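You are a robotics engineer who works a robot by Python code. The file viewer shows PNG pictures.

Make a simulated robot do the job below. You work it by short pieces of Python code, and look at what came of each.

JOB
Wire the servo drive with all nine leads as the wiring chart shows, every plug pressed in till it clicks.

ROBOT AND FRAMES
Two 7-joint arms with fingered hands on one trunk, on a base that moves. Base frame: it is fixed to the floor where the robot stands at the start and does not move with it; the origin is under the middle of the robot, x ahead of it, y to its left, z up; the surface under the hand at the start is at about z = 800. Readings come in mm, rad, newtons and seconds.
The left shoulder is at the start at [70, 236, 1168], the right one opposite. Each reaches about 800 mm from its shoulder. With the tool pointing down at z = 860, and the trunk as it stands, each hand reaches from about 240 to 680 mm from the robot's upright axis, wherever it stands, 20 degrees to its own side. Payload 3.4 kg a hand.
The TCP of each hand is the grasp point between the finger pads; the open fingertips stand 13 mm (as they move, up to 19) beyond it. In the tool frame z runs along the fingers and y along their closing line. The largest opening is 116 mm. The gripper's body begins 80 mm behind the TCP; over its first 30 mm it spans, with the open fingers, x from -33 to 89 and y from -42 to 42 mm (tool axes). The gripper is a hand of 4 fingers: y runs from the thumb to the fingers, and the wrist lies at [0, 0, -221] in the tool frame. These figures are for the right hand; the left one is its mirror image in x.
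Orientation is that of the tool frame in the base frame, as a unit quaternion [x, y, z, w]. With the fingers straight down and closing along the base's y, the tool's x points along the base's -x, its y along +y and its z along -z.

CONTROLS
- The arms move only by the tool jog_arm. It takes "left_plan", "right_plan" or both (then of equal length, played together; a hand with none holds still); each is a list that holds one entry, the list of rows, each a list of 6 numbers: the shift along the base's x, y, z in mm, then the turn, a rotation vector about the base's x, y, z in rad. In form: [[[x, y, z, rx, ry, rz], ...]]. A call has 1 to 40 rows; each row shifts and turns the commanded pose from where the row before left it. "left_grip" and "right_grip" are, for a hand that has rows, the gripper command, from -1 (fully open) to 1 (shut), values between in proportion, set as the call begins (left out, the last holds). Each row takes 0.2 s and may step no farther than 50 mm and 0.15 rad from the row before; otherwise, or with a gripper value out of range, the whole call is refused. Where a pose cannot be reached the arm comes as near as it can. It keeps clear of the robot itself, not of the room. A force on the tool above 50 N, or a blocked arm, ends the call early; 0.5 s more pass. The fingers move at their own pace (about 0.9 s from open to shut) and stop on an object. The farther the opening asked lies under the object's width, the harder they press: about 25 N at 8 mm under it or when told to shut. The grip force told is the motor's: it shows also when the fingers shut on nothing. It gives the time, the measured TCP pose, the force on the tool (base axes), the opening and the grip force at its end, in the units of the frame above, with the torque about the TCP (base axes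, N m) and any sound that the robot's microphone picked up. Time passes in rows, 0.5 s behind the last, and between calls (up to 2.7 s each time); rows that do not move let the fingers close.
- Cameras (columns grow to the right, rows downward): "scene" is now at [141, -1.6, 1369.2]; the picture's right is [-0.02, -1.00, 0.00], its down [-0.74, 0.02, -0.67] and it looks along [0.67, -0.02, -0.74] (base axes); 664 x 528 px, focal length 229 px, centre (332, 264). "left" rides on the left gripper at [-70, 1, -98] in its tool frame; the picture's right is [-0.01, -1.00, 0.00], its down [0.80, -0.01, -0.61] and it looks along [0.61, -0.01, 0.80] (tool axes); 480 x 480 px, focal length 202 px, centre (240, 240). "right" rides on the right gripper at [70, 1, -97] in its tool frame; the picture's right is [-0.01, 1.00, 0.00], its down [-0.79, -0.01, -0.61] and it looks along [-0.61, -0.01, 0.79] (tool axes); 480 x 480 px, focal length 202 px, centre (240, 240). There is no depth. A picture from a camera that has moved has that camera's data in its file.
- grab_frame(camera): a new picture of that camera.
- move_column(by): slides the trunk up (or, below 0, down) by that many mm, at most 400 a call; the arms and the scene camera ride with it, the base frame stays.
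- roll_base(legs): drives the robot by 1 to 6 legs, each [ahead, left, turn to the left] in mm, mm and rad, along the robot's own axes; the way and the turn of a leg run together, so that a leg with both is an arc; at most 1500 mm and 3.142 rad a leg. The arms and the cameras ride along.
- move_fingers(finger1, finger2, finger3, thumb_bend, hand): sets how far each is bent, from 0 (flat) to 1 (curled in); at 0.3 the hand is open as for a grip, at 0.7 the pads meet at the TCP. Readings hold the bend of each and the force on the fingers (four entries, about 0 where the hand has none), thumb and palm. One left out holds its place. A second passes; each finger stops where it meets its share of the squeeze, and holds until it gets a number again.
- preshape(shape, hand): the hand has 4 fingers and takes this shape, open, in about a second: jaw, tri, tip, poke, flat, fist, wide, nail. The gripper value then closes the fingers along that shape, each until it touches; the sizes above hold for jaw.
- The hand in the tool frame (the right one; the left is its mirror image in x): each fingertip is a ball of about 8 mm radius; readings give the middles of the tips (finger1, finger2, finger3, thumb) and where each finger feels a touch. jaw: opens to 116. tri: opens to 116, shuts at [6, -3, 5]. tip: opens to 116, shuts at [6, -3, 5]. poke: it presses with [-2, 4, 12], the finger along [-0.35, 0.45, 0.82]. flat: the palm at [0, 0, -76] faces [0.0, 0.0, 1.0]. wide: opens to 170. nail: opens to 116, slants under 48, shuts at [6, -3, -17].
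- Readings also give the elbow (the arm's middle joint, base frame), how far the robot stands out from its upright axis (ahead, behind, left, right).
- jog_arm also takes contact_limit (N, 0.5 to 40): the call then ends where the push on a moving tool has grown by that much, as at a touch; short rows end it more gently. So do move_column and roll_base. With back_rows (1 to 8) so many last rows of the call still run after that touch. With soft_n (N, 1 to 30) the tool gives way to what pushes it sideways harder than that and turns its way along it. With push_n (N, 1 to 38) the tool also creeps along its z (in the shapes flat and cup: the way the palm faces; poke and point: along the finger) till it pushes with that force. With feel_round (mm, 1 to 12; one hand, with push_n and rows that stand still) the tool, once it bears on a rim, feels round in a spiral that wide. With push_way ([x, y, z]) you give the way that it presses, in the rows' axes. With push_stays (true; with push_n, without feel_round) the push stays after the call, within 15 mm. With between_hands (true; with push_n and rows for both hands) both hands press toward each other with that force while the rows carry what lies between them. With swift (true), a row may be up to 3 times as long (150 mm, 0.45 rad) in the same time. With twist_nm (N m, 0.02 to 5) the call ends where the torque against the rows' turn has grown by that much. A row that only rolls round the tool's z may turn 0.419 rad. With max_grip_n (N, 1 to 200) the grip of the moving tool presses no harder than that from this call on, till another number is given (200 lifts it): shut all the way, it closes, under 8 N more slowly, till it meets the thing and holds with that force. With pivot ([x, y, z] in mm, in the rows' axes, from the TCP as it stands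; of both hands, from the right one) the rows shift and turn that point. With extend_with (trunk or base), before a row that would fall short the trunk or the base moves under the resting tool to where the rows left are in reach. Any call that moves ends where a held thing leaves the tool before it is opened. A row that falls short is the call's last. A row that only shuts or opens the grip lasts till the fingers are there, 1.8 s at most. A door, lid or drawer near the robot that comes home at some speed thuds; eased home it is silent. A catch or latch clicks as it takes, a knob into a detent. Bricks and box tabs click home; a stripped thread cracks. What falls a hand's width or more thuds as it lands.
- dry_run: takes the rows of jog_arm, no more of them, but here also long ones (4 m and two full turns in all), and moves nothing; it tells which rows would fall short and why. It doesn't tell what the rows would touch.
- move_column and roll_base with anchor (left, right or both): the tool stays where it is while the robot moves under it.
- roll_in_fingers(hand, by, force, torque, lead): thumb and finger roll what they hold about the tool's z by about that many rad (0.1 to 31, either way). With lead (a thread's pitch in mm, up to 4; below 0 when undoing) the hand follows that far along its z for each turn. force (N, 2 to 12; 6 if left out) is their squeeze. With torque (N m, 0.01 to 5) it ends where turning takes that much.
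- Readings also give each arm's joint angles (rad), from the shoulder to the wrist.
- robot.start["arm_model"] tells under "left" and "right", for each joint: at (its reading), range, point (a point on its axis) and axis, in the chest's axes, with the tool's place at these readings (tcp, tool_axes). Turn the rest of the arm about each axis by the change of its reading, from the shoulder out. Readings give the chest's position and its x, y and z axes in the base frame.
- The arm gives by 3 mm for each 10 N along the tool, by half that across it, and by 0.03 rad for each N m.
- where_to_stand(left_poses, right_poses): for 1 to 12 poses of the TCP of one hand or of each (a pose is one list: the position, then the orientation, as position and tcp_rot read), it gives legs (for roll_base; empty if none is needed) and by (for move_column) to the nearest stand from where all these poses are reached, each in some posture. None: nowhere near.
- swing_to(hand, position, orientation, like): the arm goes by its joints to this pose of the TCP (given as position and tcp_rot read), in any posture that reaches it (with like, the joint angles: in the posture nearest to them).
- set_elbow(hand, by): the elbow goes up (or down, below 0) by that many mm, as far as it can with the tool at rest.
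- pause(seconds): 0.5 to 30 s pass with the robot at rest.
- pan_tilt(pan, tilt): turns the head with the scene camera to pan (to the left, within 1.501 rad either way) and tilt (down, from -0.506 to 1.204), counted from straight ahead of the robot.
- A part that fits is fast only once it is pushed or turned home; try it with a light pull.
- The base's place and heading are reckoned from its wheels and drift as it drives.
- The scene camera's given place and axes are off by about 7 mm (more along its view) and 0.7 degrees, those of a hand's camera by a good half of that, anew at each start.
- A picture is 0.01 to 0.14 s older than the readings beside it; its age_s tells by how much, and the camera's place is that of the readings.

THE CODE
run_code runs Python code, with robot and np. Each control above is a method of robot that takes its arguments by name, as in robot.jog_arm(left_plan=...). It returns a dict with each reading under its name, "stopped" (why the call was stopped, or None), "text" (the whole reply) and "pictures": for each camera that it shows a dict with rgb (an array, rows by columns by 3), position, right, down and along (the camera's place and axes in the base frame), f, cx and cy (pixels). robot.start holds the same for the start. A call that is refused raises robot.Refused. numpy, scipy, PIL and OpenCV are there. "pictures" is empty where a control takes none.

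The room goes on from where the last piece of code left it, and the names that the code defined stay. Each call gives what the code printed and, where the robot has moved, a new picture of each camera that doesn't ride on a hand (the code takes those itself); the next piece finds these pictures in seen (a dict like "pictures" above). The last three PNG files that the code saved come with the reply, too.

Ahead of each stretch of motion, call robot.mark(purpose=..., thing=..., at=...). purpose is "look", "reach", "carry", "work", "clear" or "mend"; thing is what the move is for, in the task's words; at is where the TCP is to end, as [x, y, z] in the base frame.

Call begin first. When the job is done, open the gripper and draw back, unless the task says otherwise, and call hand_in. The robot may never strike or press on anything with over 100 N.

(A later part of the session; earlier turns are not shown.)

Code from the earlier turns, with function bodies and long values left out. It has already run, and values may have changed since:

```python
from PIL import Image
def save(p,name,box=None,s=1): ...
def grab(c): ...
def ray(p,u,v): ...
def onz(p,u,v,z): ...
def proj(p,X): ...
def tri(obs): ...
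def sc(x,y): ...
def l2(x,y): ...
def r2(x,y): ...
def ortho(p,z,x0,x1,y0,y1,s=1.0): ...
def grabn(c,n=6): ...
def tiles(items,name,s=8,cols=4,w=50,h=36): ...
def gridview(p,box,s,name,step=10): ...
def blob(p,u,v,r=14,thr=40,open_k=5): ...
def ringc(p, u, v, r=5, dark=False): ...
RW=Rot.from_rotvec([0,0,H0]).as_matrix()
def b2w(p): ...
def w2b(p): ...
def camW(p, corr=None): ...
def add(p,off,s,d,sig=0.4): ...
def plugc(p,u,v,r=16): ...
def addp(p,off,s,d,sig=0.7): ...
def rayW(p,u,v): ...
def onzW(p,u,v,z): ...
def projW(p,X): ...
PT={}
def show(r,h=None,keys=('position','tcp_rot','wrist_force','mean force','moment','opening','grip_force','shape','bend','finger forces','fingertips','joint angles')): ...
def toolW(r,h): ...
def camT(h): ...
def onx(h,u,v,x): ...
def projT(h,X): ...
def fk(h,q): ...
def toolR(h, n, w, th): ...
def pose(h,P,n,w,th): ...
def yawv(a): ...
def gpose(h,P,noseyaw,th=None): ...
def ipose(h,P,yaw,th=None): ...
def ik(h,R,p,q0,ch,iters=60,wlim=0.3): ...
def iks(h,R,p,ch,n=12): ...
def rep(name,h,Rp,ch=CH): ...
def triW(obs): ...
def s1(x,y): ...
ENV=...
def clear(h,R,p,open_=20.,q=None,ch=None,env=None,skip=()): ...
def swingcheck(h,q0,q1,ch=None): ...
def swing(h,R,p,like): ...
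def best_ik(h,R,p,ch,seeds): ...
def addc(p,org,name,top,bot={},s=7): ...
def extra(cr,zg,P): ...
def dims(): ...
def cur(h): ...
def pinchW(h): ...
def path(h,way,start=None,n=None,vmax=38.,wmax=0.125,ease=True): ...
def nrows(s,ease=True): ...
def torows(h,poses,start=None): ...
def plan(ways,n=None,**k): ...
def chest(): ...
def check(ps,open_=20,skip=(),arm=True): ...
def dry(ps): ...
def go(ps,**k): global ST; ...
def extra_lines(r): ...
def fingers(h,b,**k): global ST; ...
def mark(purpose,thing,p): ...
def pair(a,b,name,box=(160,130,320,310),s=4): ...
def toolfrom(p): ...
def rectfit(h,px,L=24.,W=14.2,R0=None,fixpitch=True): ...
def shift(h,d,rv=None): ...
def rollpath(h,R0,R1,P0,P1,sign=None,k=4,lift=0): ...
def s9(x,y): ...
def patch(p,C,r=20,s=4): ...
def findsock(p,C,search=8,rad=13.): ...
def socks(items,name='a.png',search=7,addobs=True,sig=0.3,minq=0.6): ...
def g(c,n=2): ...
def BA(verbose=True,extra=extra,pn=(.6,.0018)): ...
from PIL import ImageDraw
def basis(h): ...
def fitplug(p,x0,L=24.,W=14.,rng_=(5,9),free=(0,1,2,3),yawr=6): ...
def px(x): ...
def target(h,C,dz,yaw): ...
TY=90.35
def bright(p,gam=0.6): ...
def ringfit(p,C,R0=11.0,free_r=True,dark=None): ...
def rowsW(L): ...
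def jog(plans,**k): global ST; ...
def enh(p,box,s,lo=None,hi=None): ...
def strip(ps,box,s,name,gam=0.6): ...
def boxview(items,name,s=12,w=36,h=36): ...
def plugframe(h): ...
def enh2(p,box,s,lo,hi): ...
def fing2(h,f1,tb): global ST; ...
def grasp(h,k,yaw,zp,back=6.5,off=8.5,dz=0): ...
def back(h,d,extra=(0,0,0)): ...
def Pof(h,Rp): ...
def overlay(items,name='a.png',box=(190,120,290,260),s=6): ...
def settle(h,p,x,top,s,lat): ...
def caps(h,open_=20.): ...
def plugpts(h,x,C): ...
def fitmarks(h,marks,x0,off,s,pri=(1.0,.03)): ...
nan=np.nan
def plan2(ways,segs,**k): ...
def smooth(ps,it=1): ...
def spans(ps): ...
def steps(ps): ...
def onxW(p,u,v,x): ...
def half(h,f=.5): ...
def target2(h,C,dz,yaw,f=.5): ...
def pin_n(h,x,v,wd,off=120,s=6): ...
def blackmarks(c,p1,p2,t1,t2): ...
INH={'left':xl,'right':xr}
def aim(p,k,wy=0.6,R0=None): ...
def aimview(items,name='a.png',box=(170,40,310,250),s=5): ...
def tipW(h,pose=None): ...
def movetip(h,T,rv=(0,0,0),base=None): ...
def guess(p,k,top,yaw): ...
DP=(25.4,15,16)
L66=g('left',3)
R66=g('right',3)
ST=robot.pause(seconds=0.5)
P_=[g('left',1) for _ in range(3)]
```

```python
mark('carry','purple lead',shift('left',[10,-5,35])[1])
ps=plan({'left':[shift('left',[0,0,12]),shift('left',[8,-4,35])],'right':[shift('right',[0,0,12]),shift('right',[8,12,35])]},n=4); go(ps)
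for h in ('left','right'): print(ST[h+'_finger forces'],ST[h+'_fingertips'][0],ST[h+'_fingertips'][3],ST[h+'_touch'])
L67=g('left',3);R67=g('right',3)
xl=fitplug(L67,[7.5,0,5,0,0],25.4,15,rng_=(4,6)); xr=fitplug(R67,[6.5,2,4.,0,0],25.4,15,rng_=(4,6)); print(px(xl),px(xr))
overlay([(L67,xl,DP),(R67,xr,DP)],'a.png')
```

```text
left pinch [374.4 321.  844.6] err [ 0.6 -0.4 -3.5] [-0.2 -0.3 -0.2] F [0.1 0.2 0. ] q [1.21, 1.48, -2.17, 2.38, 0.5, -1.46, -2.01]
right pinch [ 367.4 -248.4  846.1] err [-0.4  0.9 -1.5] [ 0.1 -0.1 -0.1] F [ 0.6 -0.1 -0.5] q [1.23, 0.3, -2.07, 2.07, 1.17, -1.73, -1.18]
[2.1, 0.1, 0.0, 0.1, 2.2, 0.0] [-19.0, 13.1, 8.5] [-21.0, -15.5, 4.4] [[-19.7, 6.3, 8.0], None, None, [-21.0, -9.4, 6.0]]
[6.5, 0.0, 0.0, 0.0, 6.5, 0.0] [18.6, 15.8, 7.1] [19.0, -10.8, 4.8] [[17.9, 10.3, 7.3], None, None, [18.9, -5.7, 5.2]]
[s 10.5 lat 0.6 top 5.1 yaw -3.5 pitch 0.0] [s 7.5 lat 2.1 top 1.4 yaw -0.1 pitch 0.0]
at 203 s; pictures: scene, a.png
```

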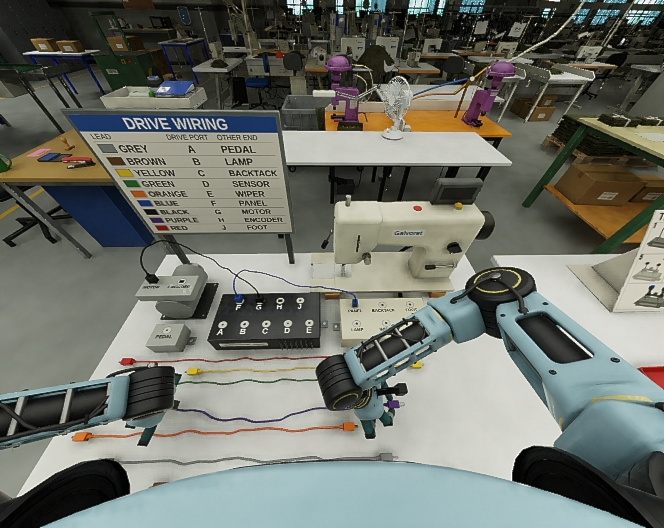

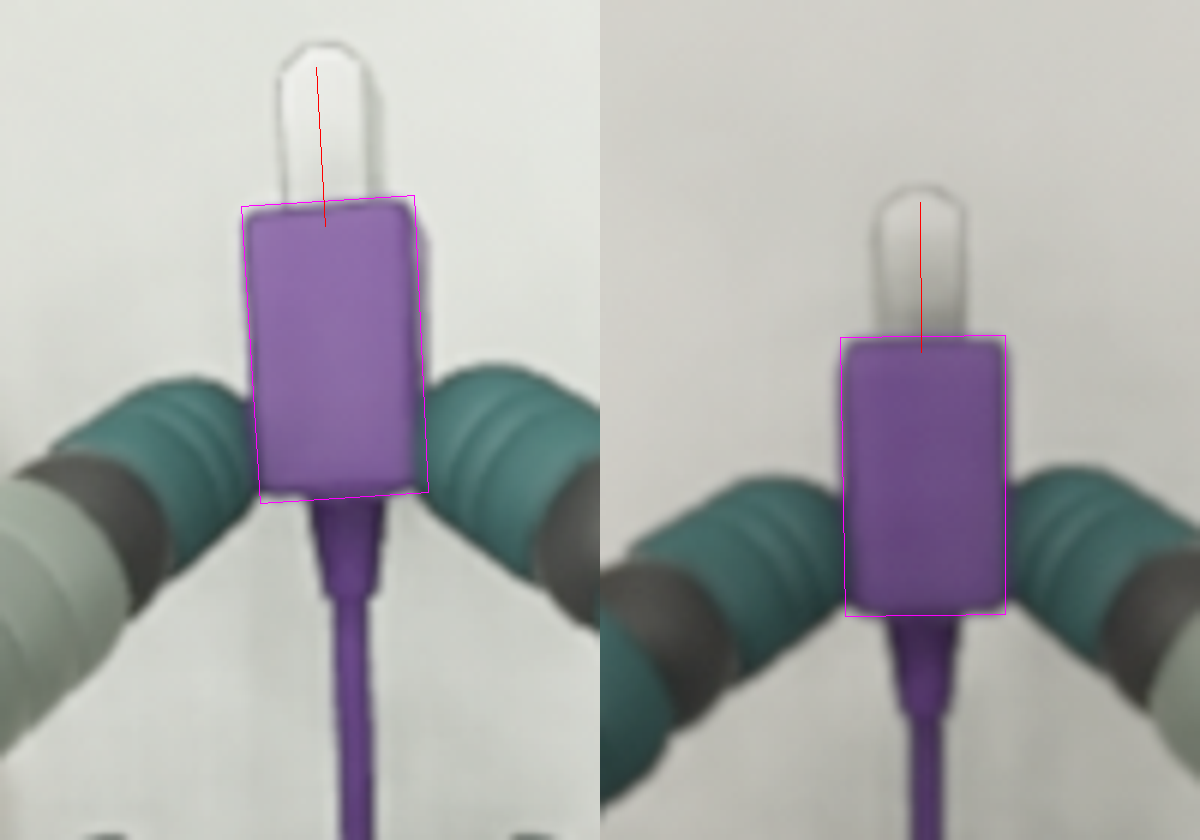

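```python
P_=[g('left',1) for _ in range(4)]
strip(P_,(190,120,290,260),3,'a.png',gam=.8)
r=robot.dry_run(left_plan=[[[0,0,1,0,0,0]]]); print(r['text'])
r=robot.grab_frame(camera='left'); print(r['text']); print([k for k in r])
```

```text
every row is in reach
left fingertips at the last pose, as now bent (base frame): [[666.0, 398.0, 843.0], [645.0, 356.0, 846.0], [686.0, 344.0, 846.0], [693.0, 389.0, 847.0]]
taken
['stopped', 'text', 'taken', 'pictures']
at 203 s; pictures: scene, a.png
```

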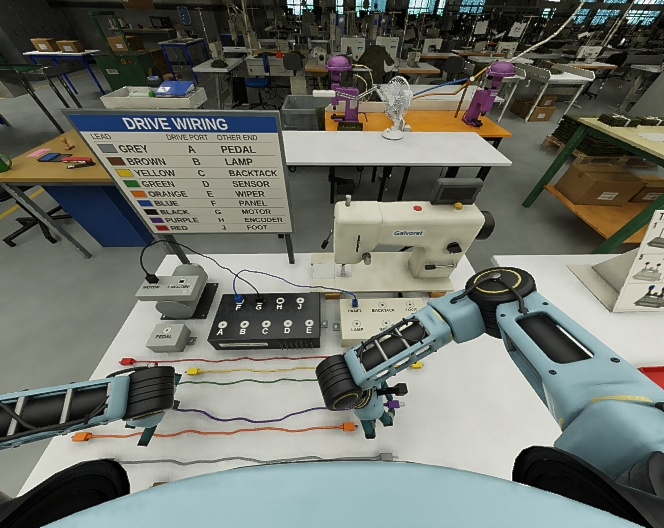

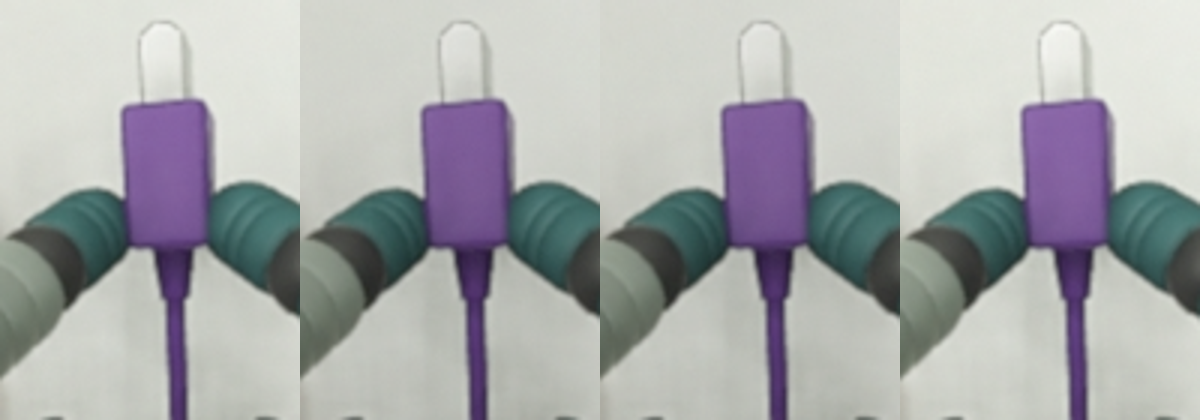

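```python
fing2('left',None,0.685)
L68=g('left',3)
xl=fitplug(L68,[9.5,0,5,0,0],25.4,15,rng_=(4,6)); print(px(xl), ST['left_touch'])
overlay([(L68,xl,DP)],'a.png')
```

```text
left bend [0.6, 0.65, 0.66, 0.7] forces [7.2, 0.0, 0.0, 0.0, 7.1, 0.0] tips [-19.4, 19.6, 10.7] [-15.7, -7.4, 3.7] F [0.  0.3 0. ]
[s 6.3 lat -3.1 top 12.2 yaw 8.3 pitch 0.0] [[-18.1, 15.2, 6.8], None, None, [-17.0, -2.1, 5.8]]
at 204 s; pictures: scene, a.png
```

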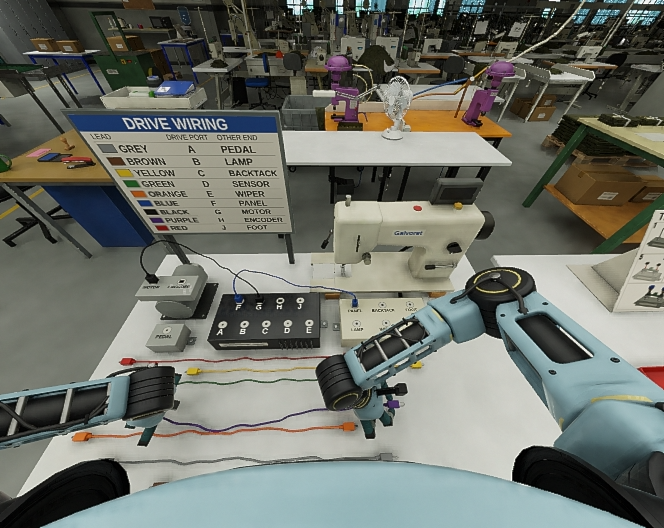

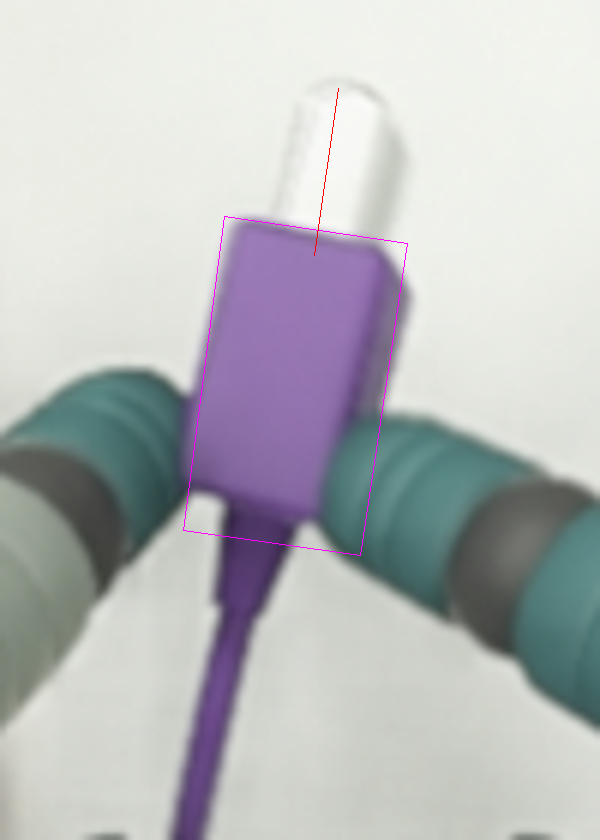

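```python
P_=[g('left',2) for _ in range(2)]
strip(P_,(190,120,290,260),6,'a.png',gam=.8)
r=robot.dry_run(left_plan=[[[0,0,1,0,0,0]]]); print(r['text'])
```

```text
every row is in reach
left fingertips at the last pose, as now bent (base frame): [[661.0, 401.0, 840.0], [645.0, 356.0, 846.0], [686.0, 344.0, 846.0], [684.0, 388.0, 846.0]]
at 204 s; pictures: scene, a.png
```

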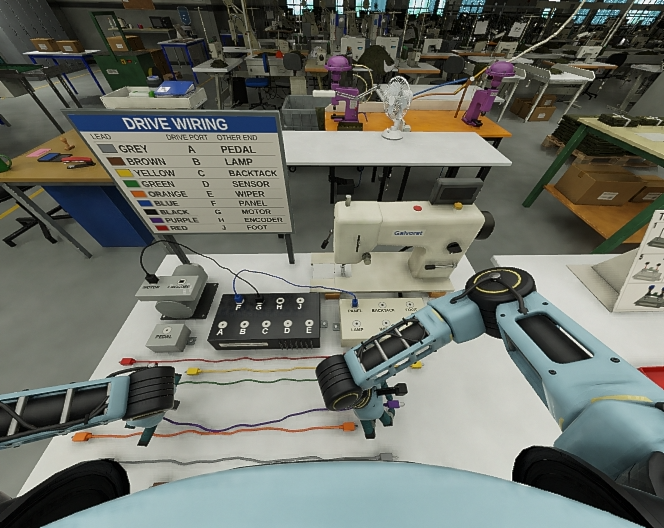

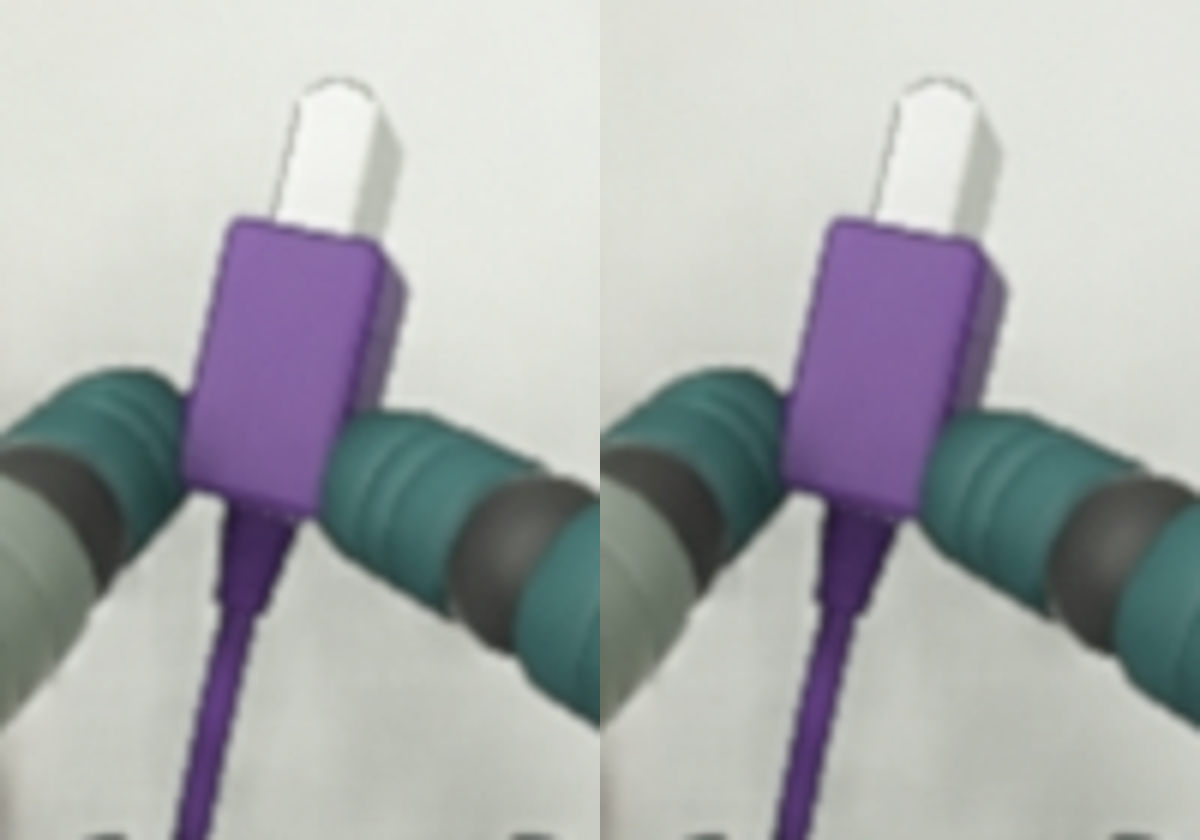

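```python
L69=P_[0]
mk=[((12.7,-7.5,0),(227,213)),((12.7,7.5,0),(383,238)),((-12.7,7.5,0),(322,521)),((-12.7,-7.5,0),(180,488)),((12.7,7.5,-16),(412,287)),((22.7,4,-2),(378,nan)),((22.7,4,-14),(404,nan)),((22.7,-4,-2),(296,nan)),((26.7,0,-2),(339,77))]
xl=fitmarks('left',mk,np.array([8,-4,5,.15,0,.3]),np.array([190,120]),6,pri=(3,.15))
def wire(h,x,dims,nose):
    L,W,H=dims; S=[]
    for z in (0,-H): S.append([[L/2,-W/2,z],[L/2,W/2,z],[-L/2,W/2,z],[-L/2,-W/2,z],[L/2,-W/2,z]])
    for a in (L/2,-L/2):
        for b in (W/2,-W/2): S.append([[a,b,0],[a,b,-H]])
    if nose=='blade':
        for z in (-H/2+6,-H/2-6): S.append([[L/2,-4,z],[L/2+10.5,-4,z],[L/2+14,-1.5,z*.7-H/2*.3],[L/2+14,1.5,z*.7-H/2*.3],[L/2+10.5,4,z],[L/2,4,z]])
    else: S.append([[L/2,0,-H/2],[L/2+nose,0,-H/2]])
    return [projT(h,plugpts(h,x,s)) for s in S]
def ov(items,name='a.png',box=(190,120,290,260),s=6,gam=.7):
    w=s*(box[2]-box[0]); im=Image.new('RGB',(w*len(items),s*(box[3]-box[1])))
    for i,it in enumerate(items):
        p,x,dims,nose=it[:4]
        t=Image.fromarray(bright(p,gam)['rgb']).crop(box).resize((w,im.height),Image.BICUBIC); d=ImageDraw.Draw(t)
        for j,l in enumerate(wire(p['cam'],x,dims,nose)): d.line([tuple(v) for v in (l-box[:2])*s],fill=(255,0,255) if j==0 else (255,0,0) if j>5 else (0,160,255))
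        for l in (it[4] if len(it)>4 else []): d.line([tuple(v) for v in (projW(p,np.array(l))-box[:2])*s],fill=(0,255,0))
        im.paste(t,(i*w,0))
    im.save(name)
R69=g('right',3)
xr=fitplug(R69,[7.5,2,3.,0,0],25.4,15,rng_=(3,3),free=(0,1,2,3)); print(px(xr))
ov([(L69,xl,DP,'blade'),(R69,xr,DP,'blade')])
```

```text
left [s 10.1 lat -4.7 top -0.5 yaw 12.2 pitch -0.9] roll 15.7 res 0.8
[s 7.6 lat 2.1 top 2.0 yaw 0.4 pitch 0.0]
at 204 s; pictures: a.png
```

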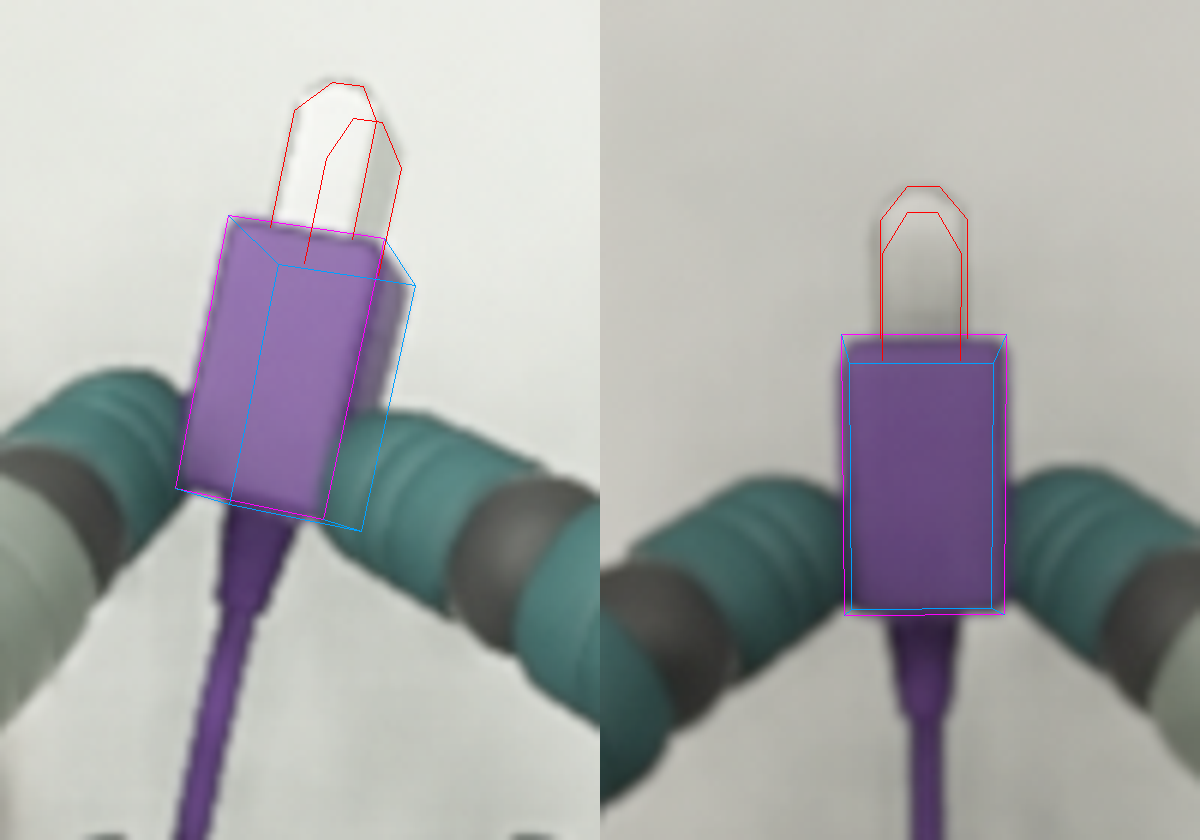

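```python
t=shift('left',[0,0,817-pinchW('left')[2]])
mark('mend','purple lead: left plug gripped askew',t[1])
go(plan({'left':[t]},n=4))
fingers('left',0.6)
L70=g('left',3)
xl=fitplug(L70,[9,-2,0,.1,0],25.4,15,rng_=(6,8),yawr=12); print(px(xl))
ov([(L70,xl,DP,'blade')])
```

```text
left pinch [374.5 320.3 817.4] err [ 0.1 -0.7  0.4] [ 0.  0. -0.] F [-0.4  0.2 -0.2] q [1.08, 1.4, -2.1, 2.29, 0.47, -1.42, -1.96]
left bend [0.59, 0.65, 0.66, 0.61] forces [0.0, 0.0, 0.0, 0.2, 0.0, 0.0] tips [-18.5, 23.7, 5.8] [-17.7, -22.6, 5.0] open 31.6 grip 0.1
[s 10.3 lat -2.1 top 0.5 yaw 12.5 pitch 0.0]
at 206 s; pictures: scene, a.png
```

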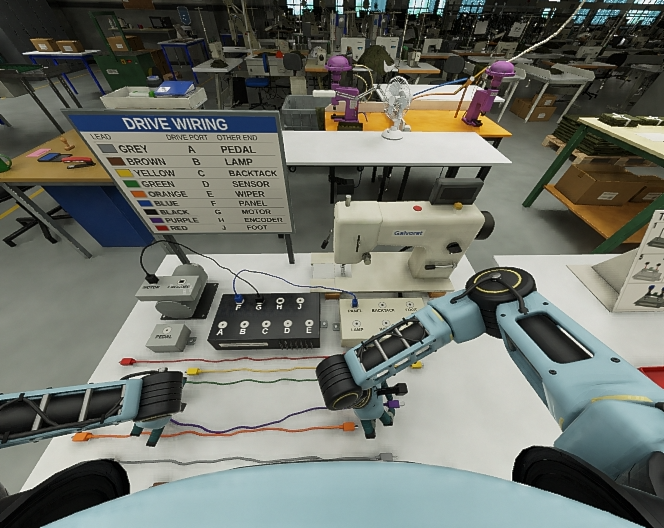

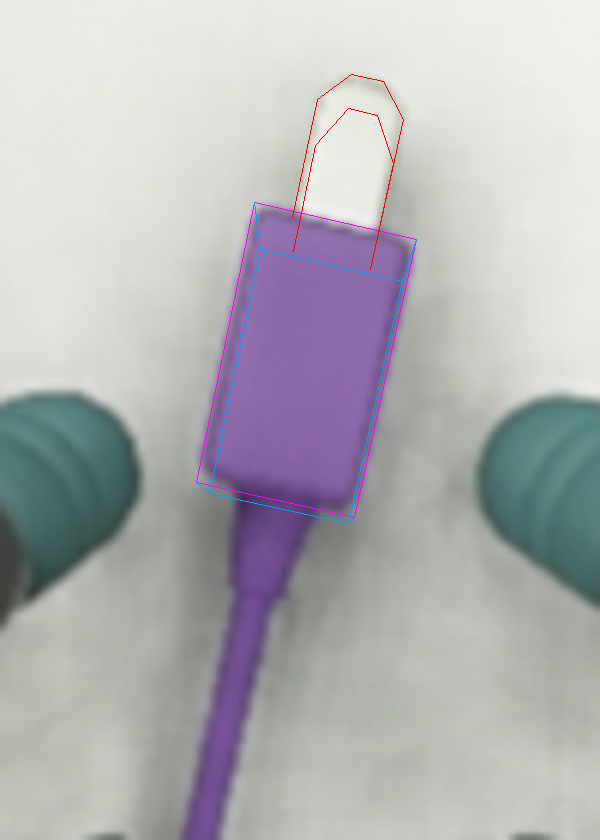

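```python
t=settle('left',L70,xl,5,5.5,-0.5); t=(t[0],t[1]+[0,0,811.9-Pof('left',t)[2]]); print(Pof('left',t))
ps=plan({'left':[t]},n=4); check(ps,30); go(ps)
L71=g('left',3); xl=fitplug(L71,[6,0,5,0,0],25.4,15,rng_=(3,3)); print(px(xl))
```

```text
[373.4 325.4 811.9]
left 4 rows; clearance (3.7, 'table', 'spare', 3) margin 0.21 err 0.0 [0.69, 1.47, -1.79, 2.31, 0.27, -1.34, -2.13]
left pinch [372.9 325.2 813.2] err [-0.6 -0.2  1.3] [-0.  -0.2 -0.3] F [ 0.4  0.1 -0.4] q [1.03, 1.47, -2.15, 2.32, 0.26, -1.33, -2.09]
[s 7.2 lat -1.3 top 4.5 yaw 0.0 pitch 0.0]
at 208 s; pictures: scene
```

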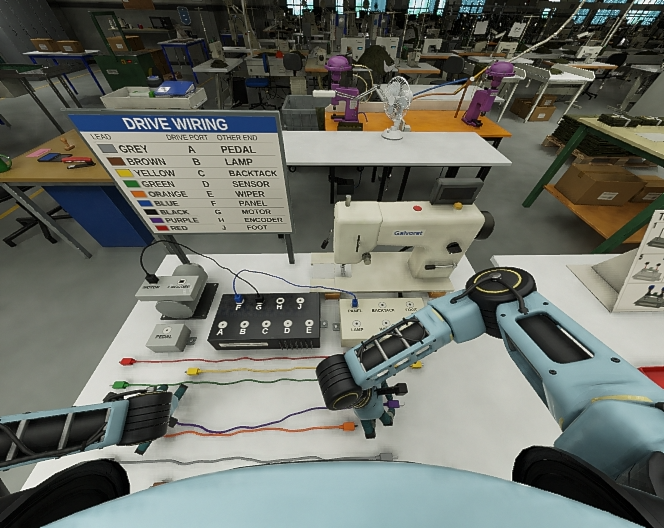

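```python
fing2('left',0.695,0.68)
L72=g('left',3); xl=fitplug(L72,[7,-2,4,0,0],25.4,15,rng_=(3,5)); print(px(xl),ST['left_touch'])
ov([(L72,xl,DP,'blade')])
```

```text
left bend [0.63, 0.65, 0.66, 0.68] forces [7.3, 0.1, 0.0, 0.0, 7.9, 0.1] tips [-18.5, 17.0, 6.8] [-18.6, -9.9, 4.7] F [-0.1 -0.2  0.9]
[s 7.7 lat -3.2 top 4.7 yaw 0.6 pitch 0.0] [[-19.1, 11.0, 7.1], None, None, [-19.1, -4.2, 5.2]]
at 209 s; pictures: scene, a.png
```

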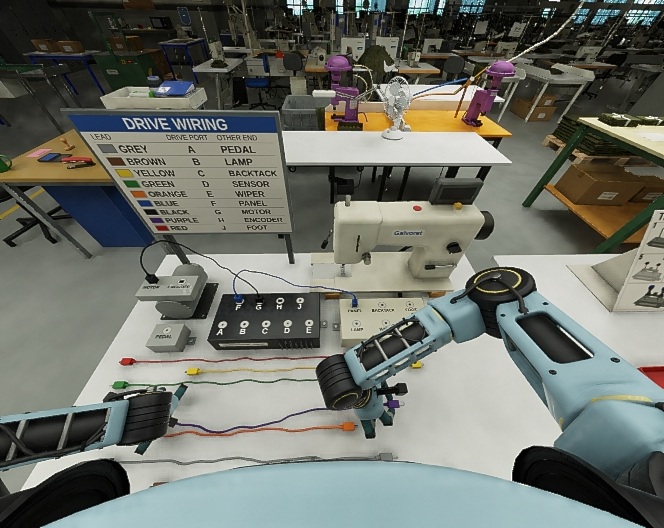

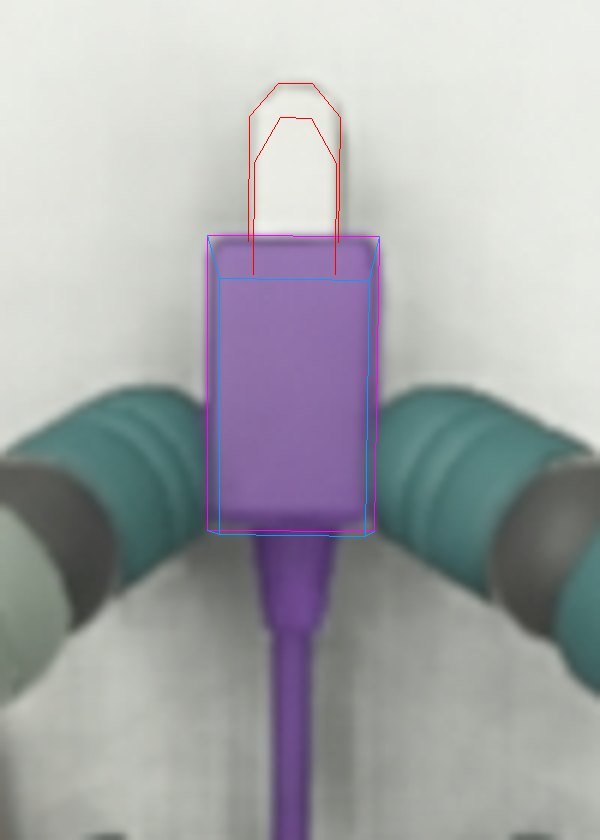

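```python
INH['left']=np.append(xl,np.radians(3)); INH['right']=np.append(xr,np.radians(-3)); INH['right'][2]=3.5
DIM={'left':DP,'right':DP}
TL=target('left',PT['ENCODER'],32,TY); TR=target('right',PT['H'],32,TY-2)
for h,T,k in (('left',TL,'ENCODER'),('right',TR,'H')):
    q0={'left':[1.9,.95,-2.2,1.66,.8,-1.7,.6],'right':[.94,-.12,-.84,.94,1.53,-1.16,-2.66]}[h]
    for dz in (0,-26):
        q,e,el=ik(h,T[0],T[1]+[0,0,dz],q0,chest()); print(h,Pof(h,T),dz,[clear(h,T[0],T[1]+[0,0,dz],20,q,chest(),env={k:ENV[k]}) for k in ('head','knob','lever','drive','motbox','pG','pMOTOR','pPANEL')],e,q.round(2))
l1=shift('left',[10,-8,70]); r1=shift('right',[15,10,70-pinchW('right')[2]+pinchW('left')[2]])
wl=rollpath('left',l1[0],TL[0],Pof('left',l1),Pof('left',TL)+[-15,0,25],sign=1,k=6,lift=40)
wr=rollpath('right',r1[0],TR[0],Pof('right',r1),Pof('right',TR)+[-25,0,30],k=6,lift=65)
ps=smooth(plan2({'left':[[l1],wl,[TL]],'right':[[r1],wr,[TR]]},[3,25,2]))
steps(ps); check(ps,20); spans(ps); dry(ps)
```

```text
left [665.2 314.6 981.4] 0 [(210.2, 'head', 'arm'), (295.9, 'knob', 'arm'), (268.5, 'lever', 'arm'), (103.0, 'drive', 'cam'), (44.2, 'motbox', 'tip'), (100.2, 'pG', 'cam'), (62.1, 'pMOTOR', 'tip'), (319.0, 'pPANEL', 'arm')] 0.017143361137814762 [ 1.7  0.7 -2.1  1.4  0.9 -1.8  0.8]
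left [665.2 314.6 981.4] -26 [(210.2, 'head', 'arm'), (288.2, 'knob', 'arm'), (264.3, 'lever', 'arm'), (77.0, 'drive', 'cam'), (18.2, 'motbox', 'tip'), (84.1, 'pG', 'cam'), (60.8, 'pMOTOR', 'tip'), (304.7, 'pPANEL', 'arm')] 0.015562912189063641 [ 1.6  0.6 -2.1  1.4  0.9 -1.8  0.8]
right [638.9  35.4 921.6] 0 [(28.7, 'head', 'arm'), (37.6, 'knob', 'arm'), (12.4, 'lever', 'arm'), (38.2, 'drive', 'cam'), (233.1, 'motbox', 'tip'), (49.1, 'pG', 'tip'), (338.8, 'pMOTOR', 'spare'), (78.8, 'pPANEL', 'cam')] 0.0296485169058903 [ 0.8  0.1 -0.9  1.2  1.5 -1.  -2.7]
right [638.9  35.4 921.6] -26 [(28.7, 'head', 'arm'), (24.5, 'knob', 'arm'), (12.1, 'lever', 'arm'), (13.1, 'drive', 'cam'), (233.0, 'motbox', 'spare'), (47.4, 'pG', 'tip'), (338.8, 'pMOTOR', 'spare'), (75.2, 'pPANEL', 'cam')] 0.03884814764164672 [ 0.7  0.1 -0.9  1.1  1.5 -1.  -2.8]
left 32 max step 23.7 turn 0.134
right 32 max step 18.9 turn 0.063
left 32 rows; clearance (10.8, 'table', 'spare', 0) margin 0.02 err 37.9 [1.66, 0.66, -2.14, 1.44, 0.95, -1.81, 0.8]
right 32 rows; clearance (12.4, 'lever', 'arm', 31) margin 0.30 err 0.0 [0.86, 0.18, -1.1, 1.16, 1.72, -0.88, -2.71]
span [573, 562, 545, 523, 501, 479, 457, 435, 413, 391, 369, 348, 327, 306, 289, 287]
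left hand would fall short: row 5, 6, 8 (row 5: joint 4 at its end (1 is at the shoulder); short by 17.0 mm and 0.105 rad; another posture of the arm reaches the last pose; with extend_with the robot looks for a place from which the rows are in reach)
left fingertips at the last pose, as now bent (base frame): [[980.0, 335.0, 979.0], [983.0, 332.0, 1024.0], [942.0, 341.0, 1024.0], [954.0, 339.0, 980.0]]
right fingertips at the last pose, as now bent (base frame): [[874.0, 69.0, 921.0], [869.0, 67.0, 966.0], [910.0, 62.0, 966.0], [900.0, 63.0, 922.0]]
at 209 s; pictures: scene
```

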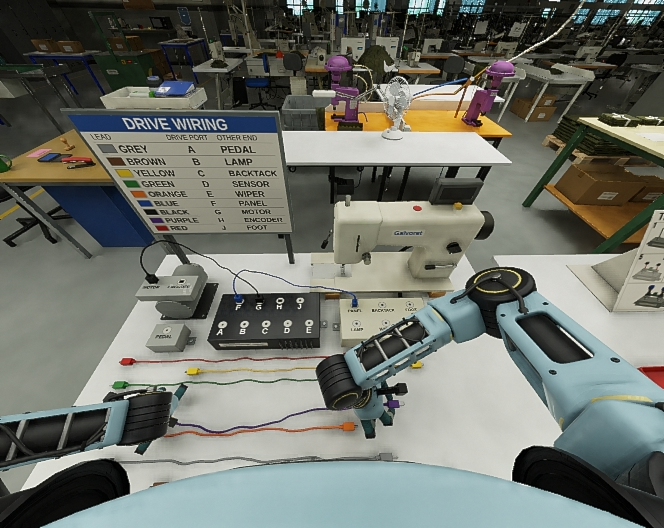

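```python
TR=target('right',PT['H'],32,TY-3)
l0=shift('left',[8,0,25]); l1=shift('left',[70,-5,62]); r0_=shift('right',[10,4,12]); r1=shift('right',[72,15,66-pinchW('right')[2]+pinchW('left')[2]])
wl=rollpath('left',l1[0],TL[0],Pof('left',l1),Pof('left',TL)+[-15,0,25],sign=1,k=6,lift=30)
wr=rollpath('right',r1[0],TR[0],Pof('right',r1),Pof('right',TR)+[-25,0,30],k=6,lift=60)
ps=smooth(plan2({'left':[[l0,l1],wl,[TL]],'right':[[r0_,r1],wr,[TR]]},[4,24,2]))
steps(ps); check(ps,20); spans(ps); r=dry(ps)
if 'every row' in r['text']:
    mark('carry','purple lead plugs to ENCODER and H',TL[1]); go(ps)
    for h in ('left','right'): print(ST[h+'_finger forces'],ST[h+'_fingertips'][0],ST[h+'_fingertips'][3],ST[h+'_touch'])
    L73=g('left',3);R73=g('right',3)
    xl=fitplug(L73,INH['left'][:5],25.4,15,rng_=(3,4)); xr=fitplug(R73,INH['right'][:5],25.4,15,rng_=(3,4)); print(px(xl),px(xr))
    ov([(L73,xl,DP,'blade'),(R73,xr,DP,'blade')],box=(180,40,300,250),s=5)
```

```text
left 32 max step 24.7 turn 0.140
right 32 max step 20.9 turn 0.066
left 32 rows; clearance (11.0, 'table', 'spare', 0) margin 0.03 err 0.0 [1.65, 0.66, -2.13, 1.44, 0.94, -1.81, 0.8]
right 32 rows; clearance (15.3, 'lever', 'arm', 31) margin 0.32 err 0.0 [0.86, 0.19, -1.11, 1.18, 1.71, -0.85, -2.68]
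span [574, 565, 553, 531, 508, 486, 463, 440, 417, 394, 372, 350, 328, 307, 289, 287]
every row is in reach
left fingertips at the last pose, as now bent (base frame): [[980.0, 334.0, 980.0], [983.0, 332.0, 1025.0], [942.0, 341.0, 1024.0], [954.0, 339.0, 980.0]]
right fingertips at the last pose, as now bent (base frame): [[874.0, 69.0, 921.0], [869.0, 67.0, 966.0], [910.0, 61.0, 966.0], [900.0, 63.0, 922.0]]
left pinch [664.4 313.5 980.6] err [-0.8 -1.1 -0.8] [ 0.  -0.1 -0.3] F [ 0.2  0.2 -0.1] q [1.4, 0.75, -1.74, 1.48, 0.66, -1.96, 0.67]
right pinch [638.8  37.6 923.4] err [-0.2  2.2  1.8] [-0.  -0.1  0.2] F [-0.5 -0.3 -0.6] q [0.92, 0.22, -1.2, 1.21, 1.79, -0.8, -2.67]
[7.2, 0.0, 0.0, 0.1, 7.0, 0.1] [-19.7, 17.0, 8.3] [-19.3, -8.9, 3.0] [[-19.0, 13.1, 6.7], None, None, [-19.4, -2.3, 5.0]]
[6.4, 0.0, 0.1, 0.0, 6.5, 0.1] [18.6, 15.8, 7.1] [19.0, -10.8, 4.8] [[19.2, 9.5, 7.2], None, None, [18.9, -7.0, 5.3]]
[s 9.0 lat -4.6 top 0.1 yaw 2.3 pitch 0.0] [s 6.6 lat 2.9 top 5.2 yaw 0.6 pitch 0.0]
at 216 s; pictures: scene, a.png
```

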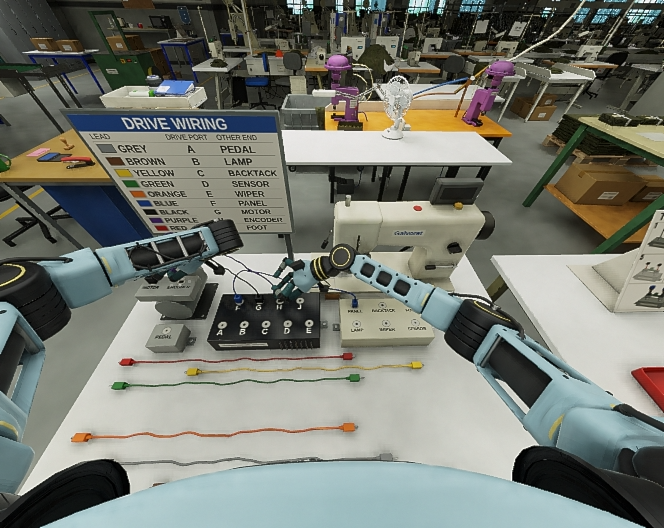

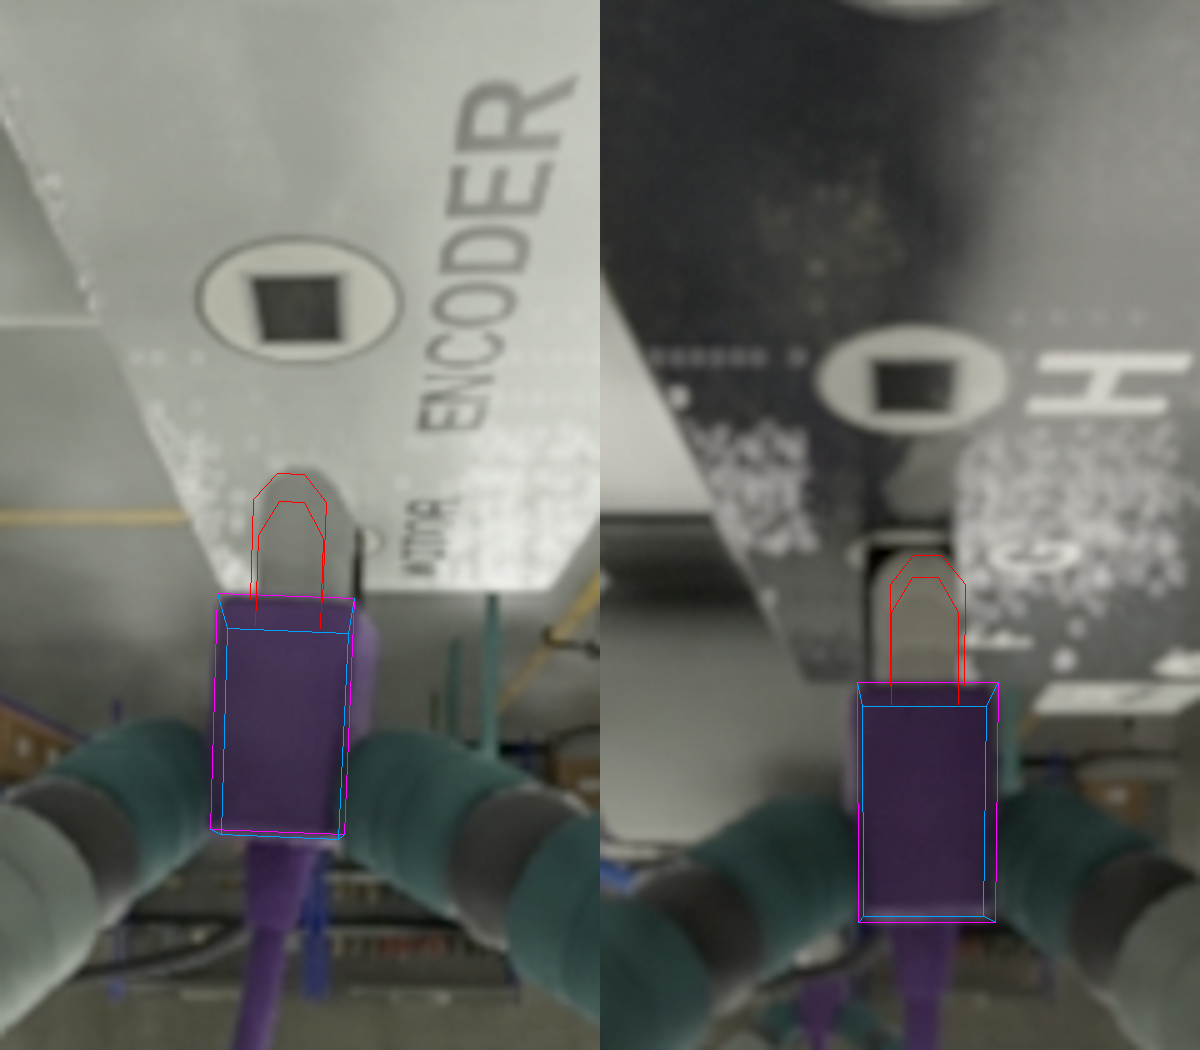

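```python
strip([L73,R73],(205,125,275,235),10,'a.png',gam=.5)
S73=g('scene',3); save(S73,'b.png',box=(120,200,400,340),s=5)
```

```text
at 216 s; pictures: a.png, b.png
```

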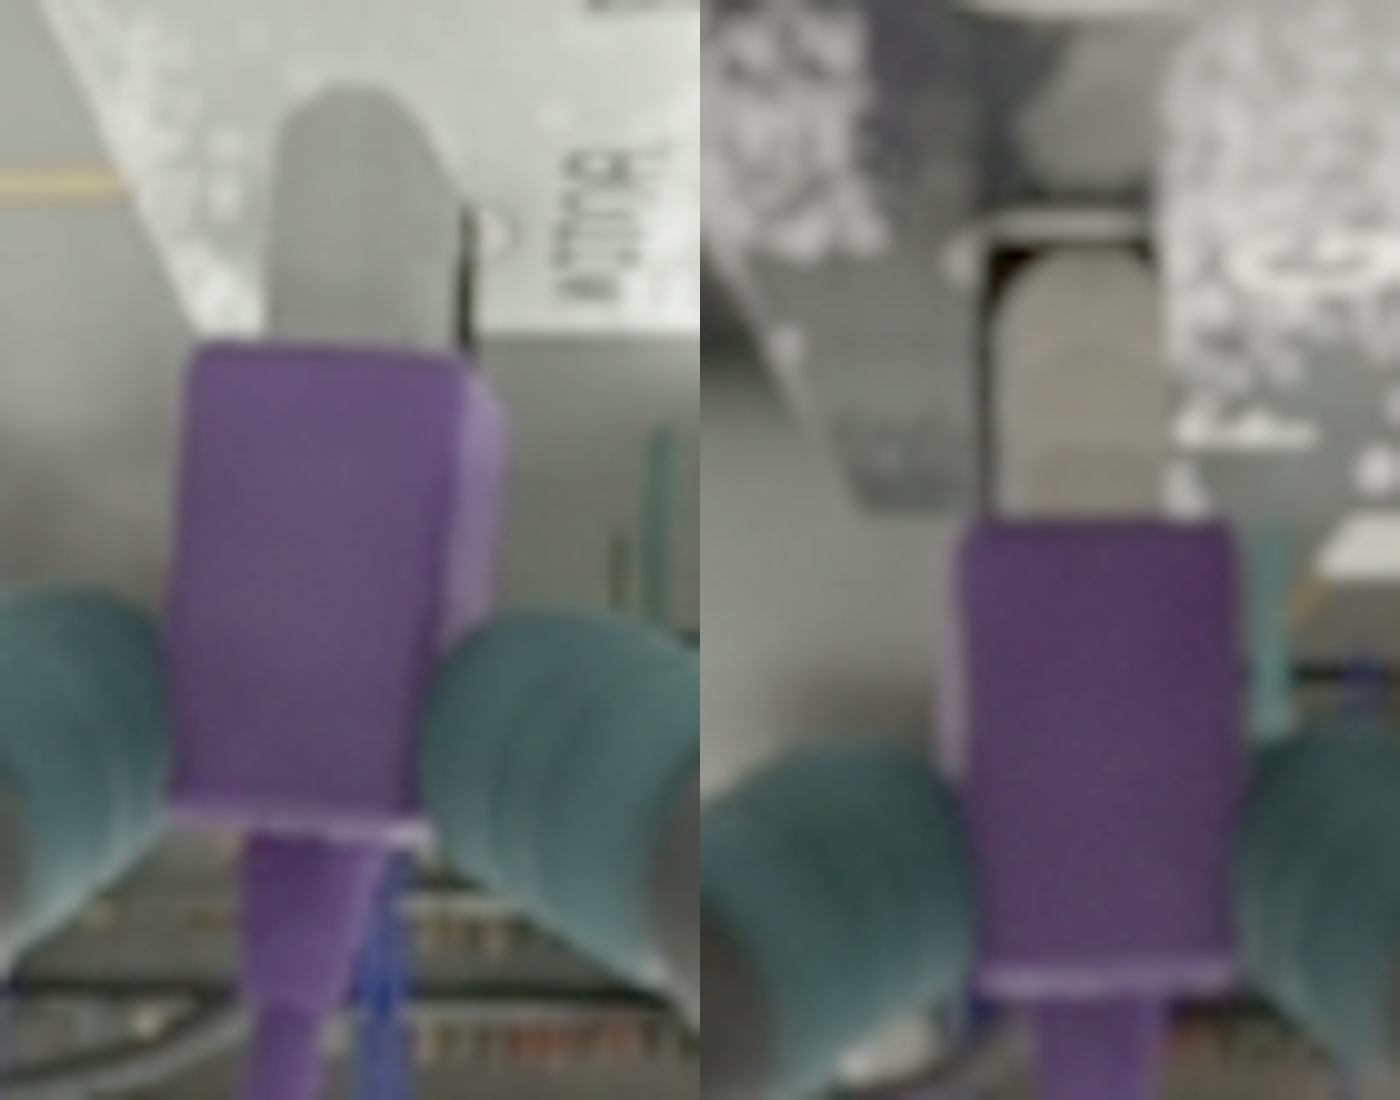

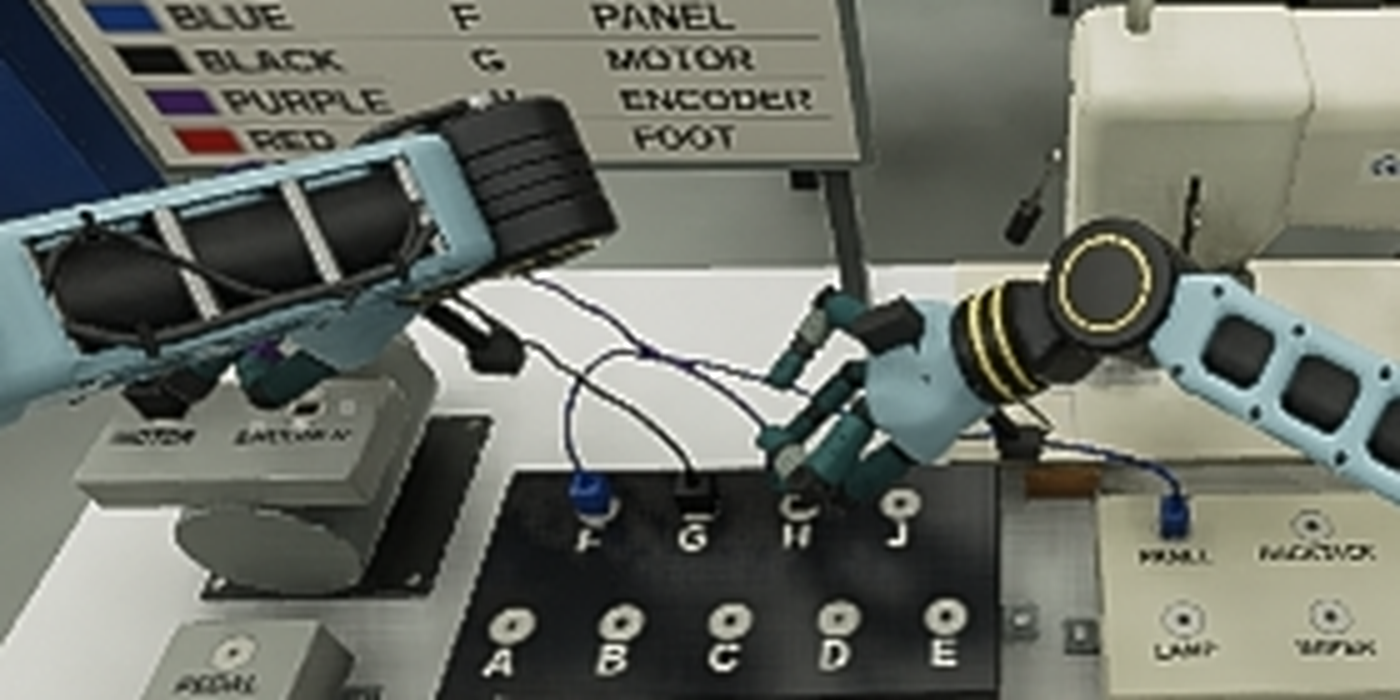

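```python
def blademarks(c,side,bl,br_,tip,sgn):
    m=[((12.7,-7.5,0),c[0]),((12.7,7.5,0),c[1]),((-12.7,7.5,0),c[2]),((-12.7,-7.5,0),c[3]),((5,7.2*sgn,-15.3),(side,nan)),((26.7,0,-3.5),tip)]
    m+=[((19,-4,-2 if sgn>0 else -14),(bl,nan)),((19,4,-14 if sgn>0 else -2),(br_,nan))]
    return m
xl=fitmarks('left',blademarks([(189,342),(465,353),(430,832),(157,818)],497,271,461,(355,84),1),np.array([8,-4,3,.03,0,.2]),np.array([205,125]),10,pri=(2,.08))
xr=fitmarks('right',blademarks([(260,519),(540,519),(540,990),(266,992)],240,298,472,(408,252),-1),np.array([7,3,3.5,0,0,-.1]),np.array([205,125]),10,pri=(2,.08))
INH['left']=xl;INH['right']=xr
aL=aim(L73,'ENCODER');aR=aim(R73,'H')
def slot(C,z=None,a=4.5,b=6.5): return [[C[0]+i*a,C[1]+j*b,C[2]] for i,j in ((1,1),(1,-1),(-1,-1),(-1,1),(1,1))]
def circ(C,r): return [[C[0]+r*np.cos(t),C[1]+r*np.sin(t),C[2]] for t in np.linspace(0,6.2832,33)]
ov([(L73,xl,DP,'blade',[slot(aL[1]),circ(aL[1],aL[2])]),(R73,xr,DP,'blade',[slot(aR[1]),circ(aR[1],aR[2])])],box=(190,75,290,235),s=6)
```

```text
left [s 8.1 lat -4.8 top 2.8 yaw 4.2 pitch -1.9] roll 13.8 res 0.7200000000000001
right [s 6.6 lat 2.8 top 3.9 yaw 0.8 pitch -3.6] roll -8.8 res 1.08
left ENCODER ring [666.9 316.9 929.1] r 11.22 by size [666.9 316.6 929.2] map [668.2 317.7 929.1] 
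   tip [665.3 319.4 947. ] lean [-3.5 -1.8] yaw 101.1 pinch [663.6 315.3 980.8]
right H ring [637.4  42.2 869.3] r 11.20 by size [637.5  39.5 870.5] map [637.2  39.9 869.3] 
   tip [637.1  38.1 890.5] lean [-0.2 -3.8] yaw 81.6 pinch [638.8  35.9 923.4]
at 216 s; pictures: a.png
```

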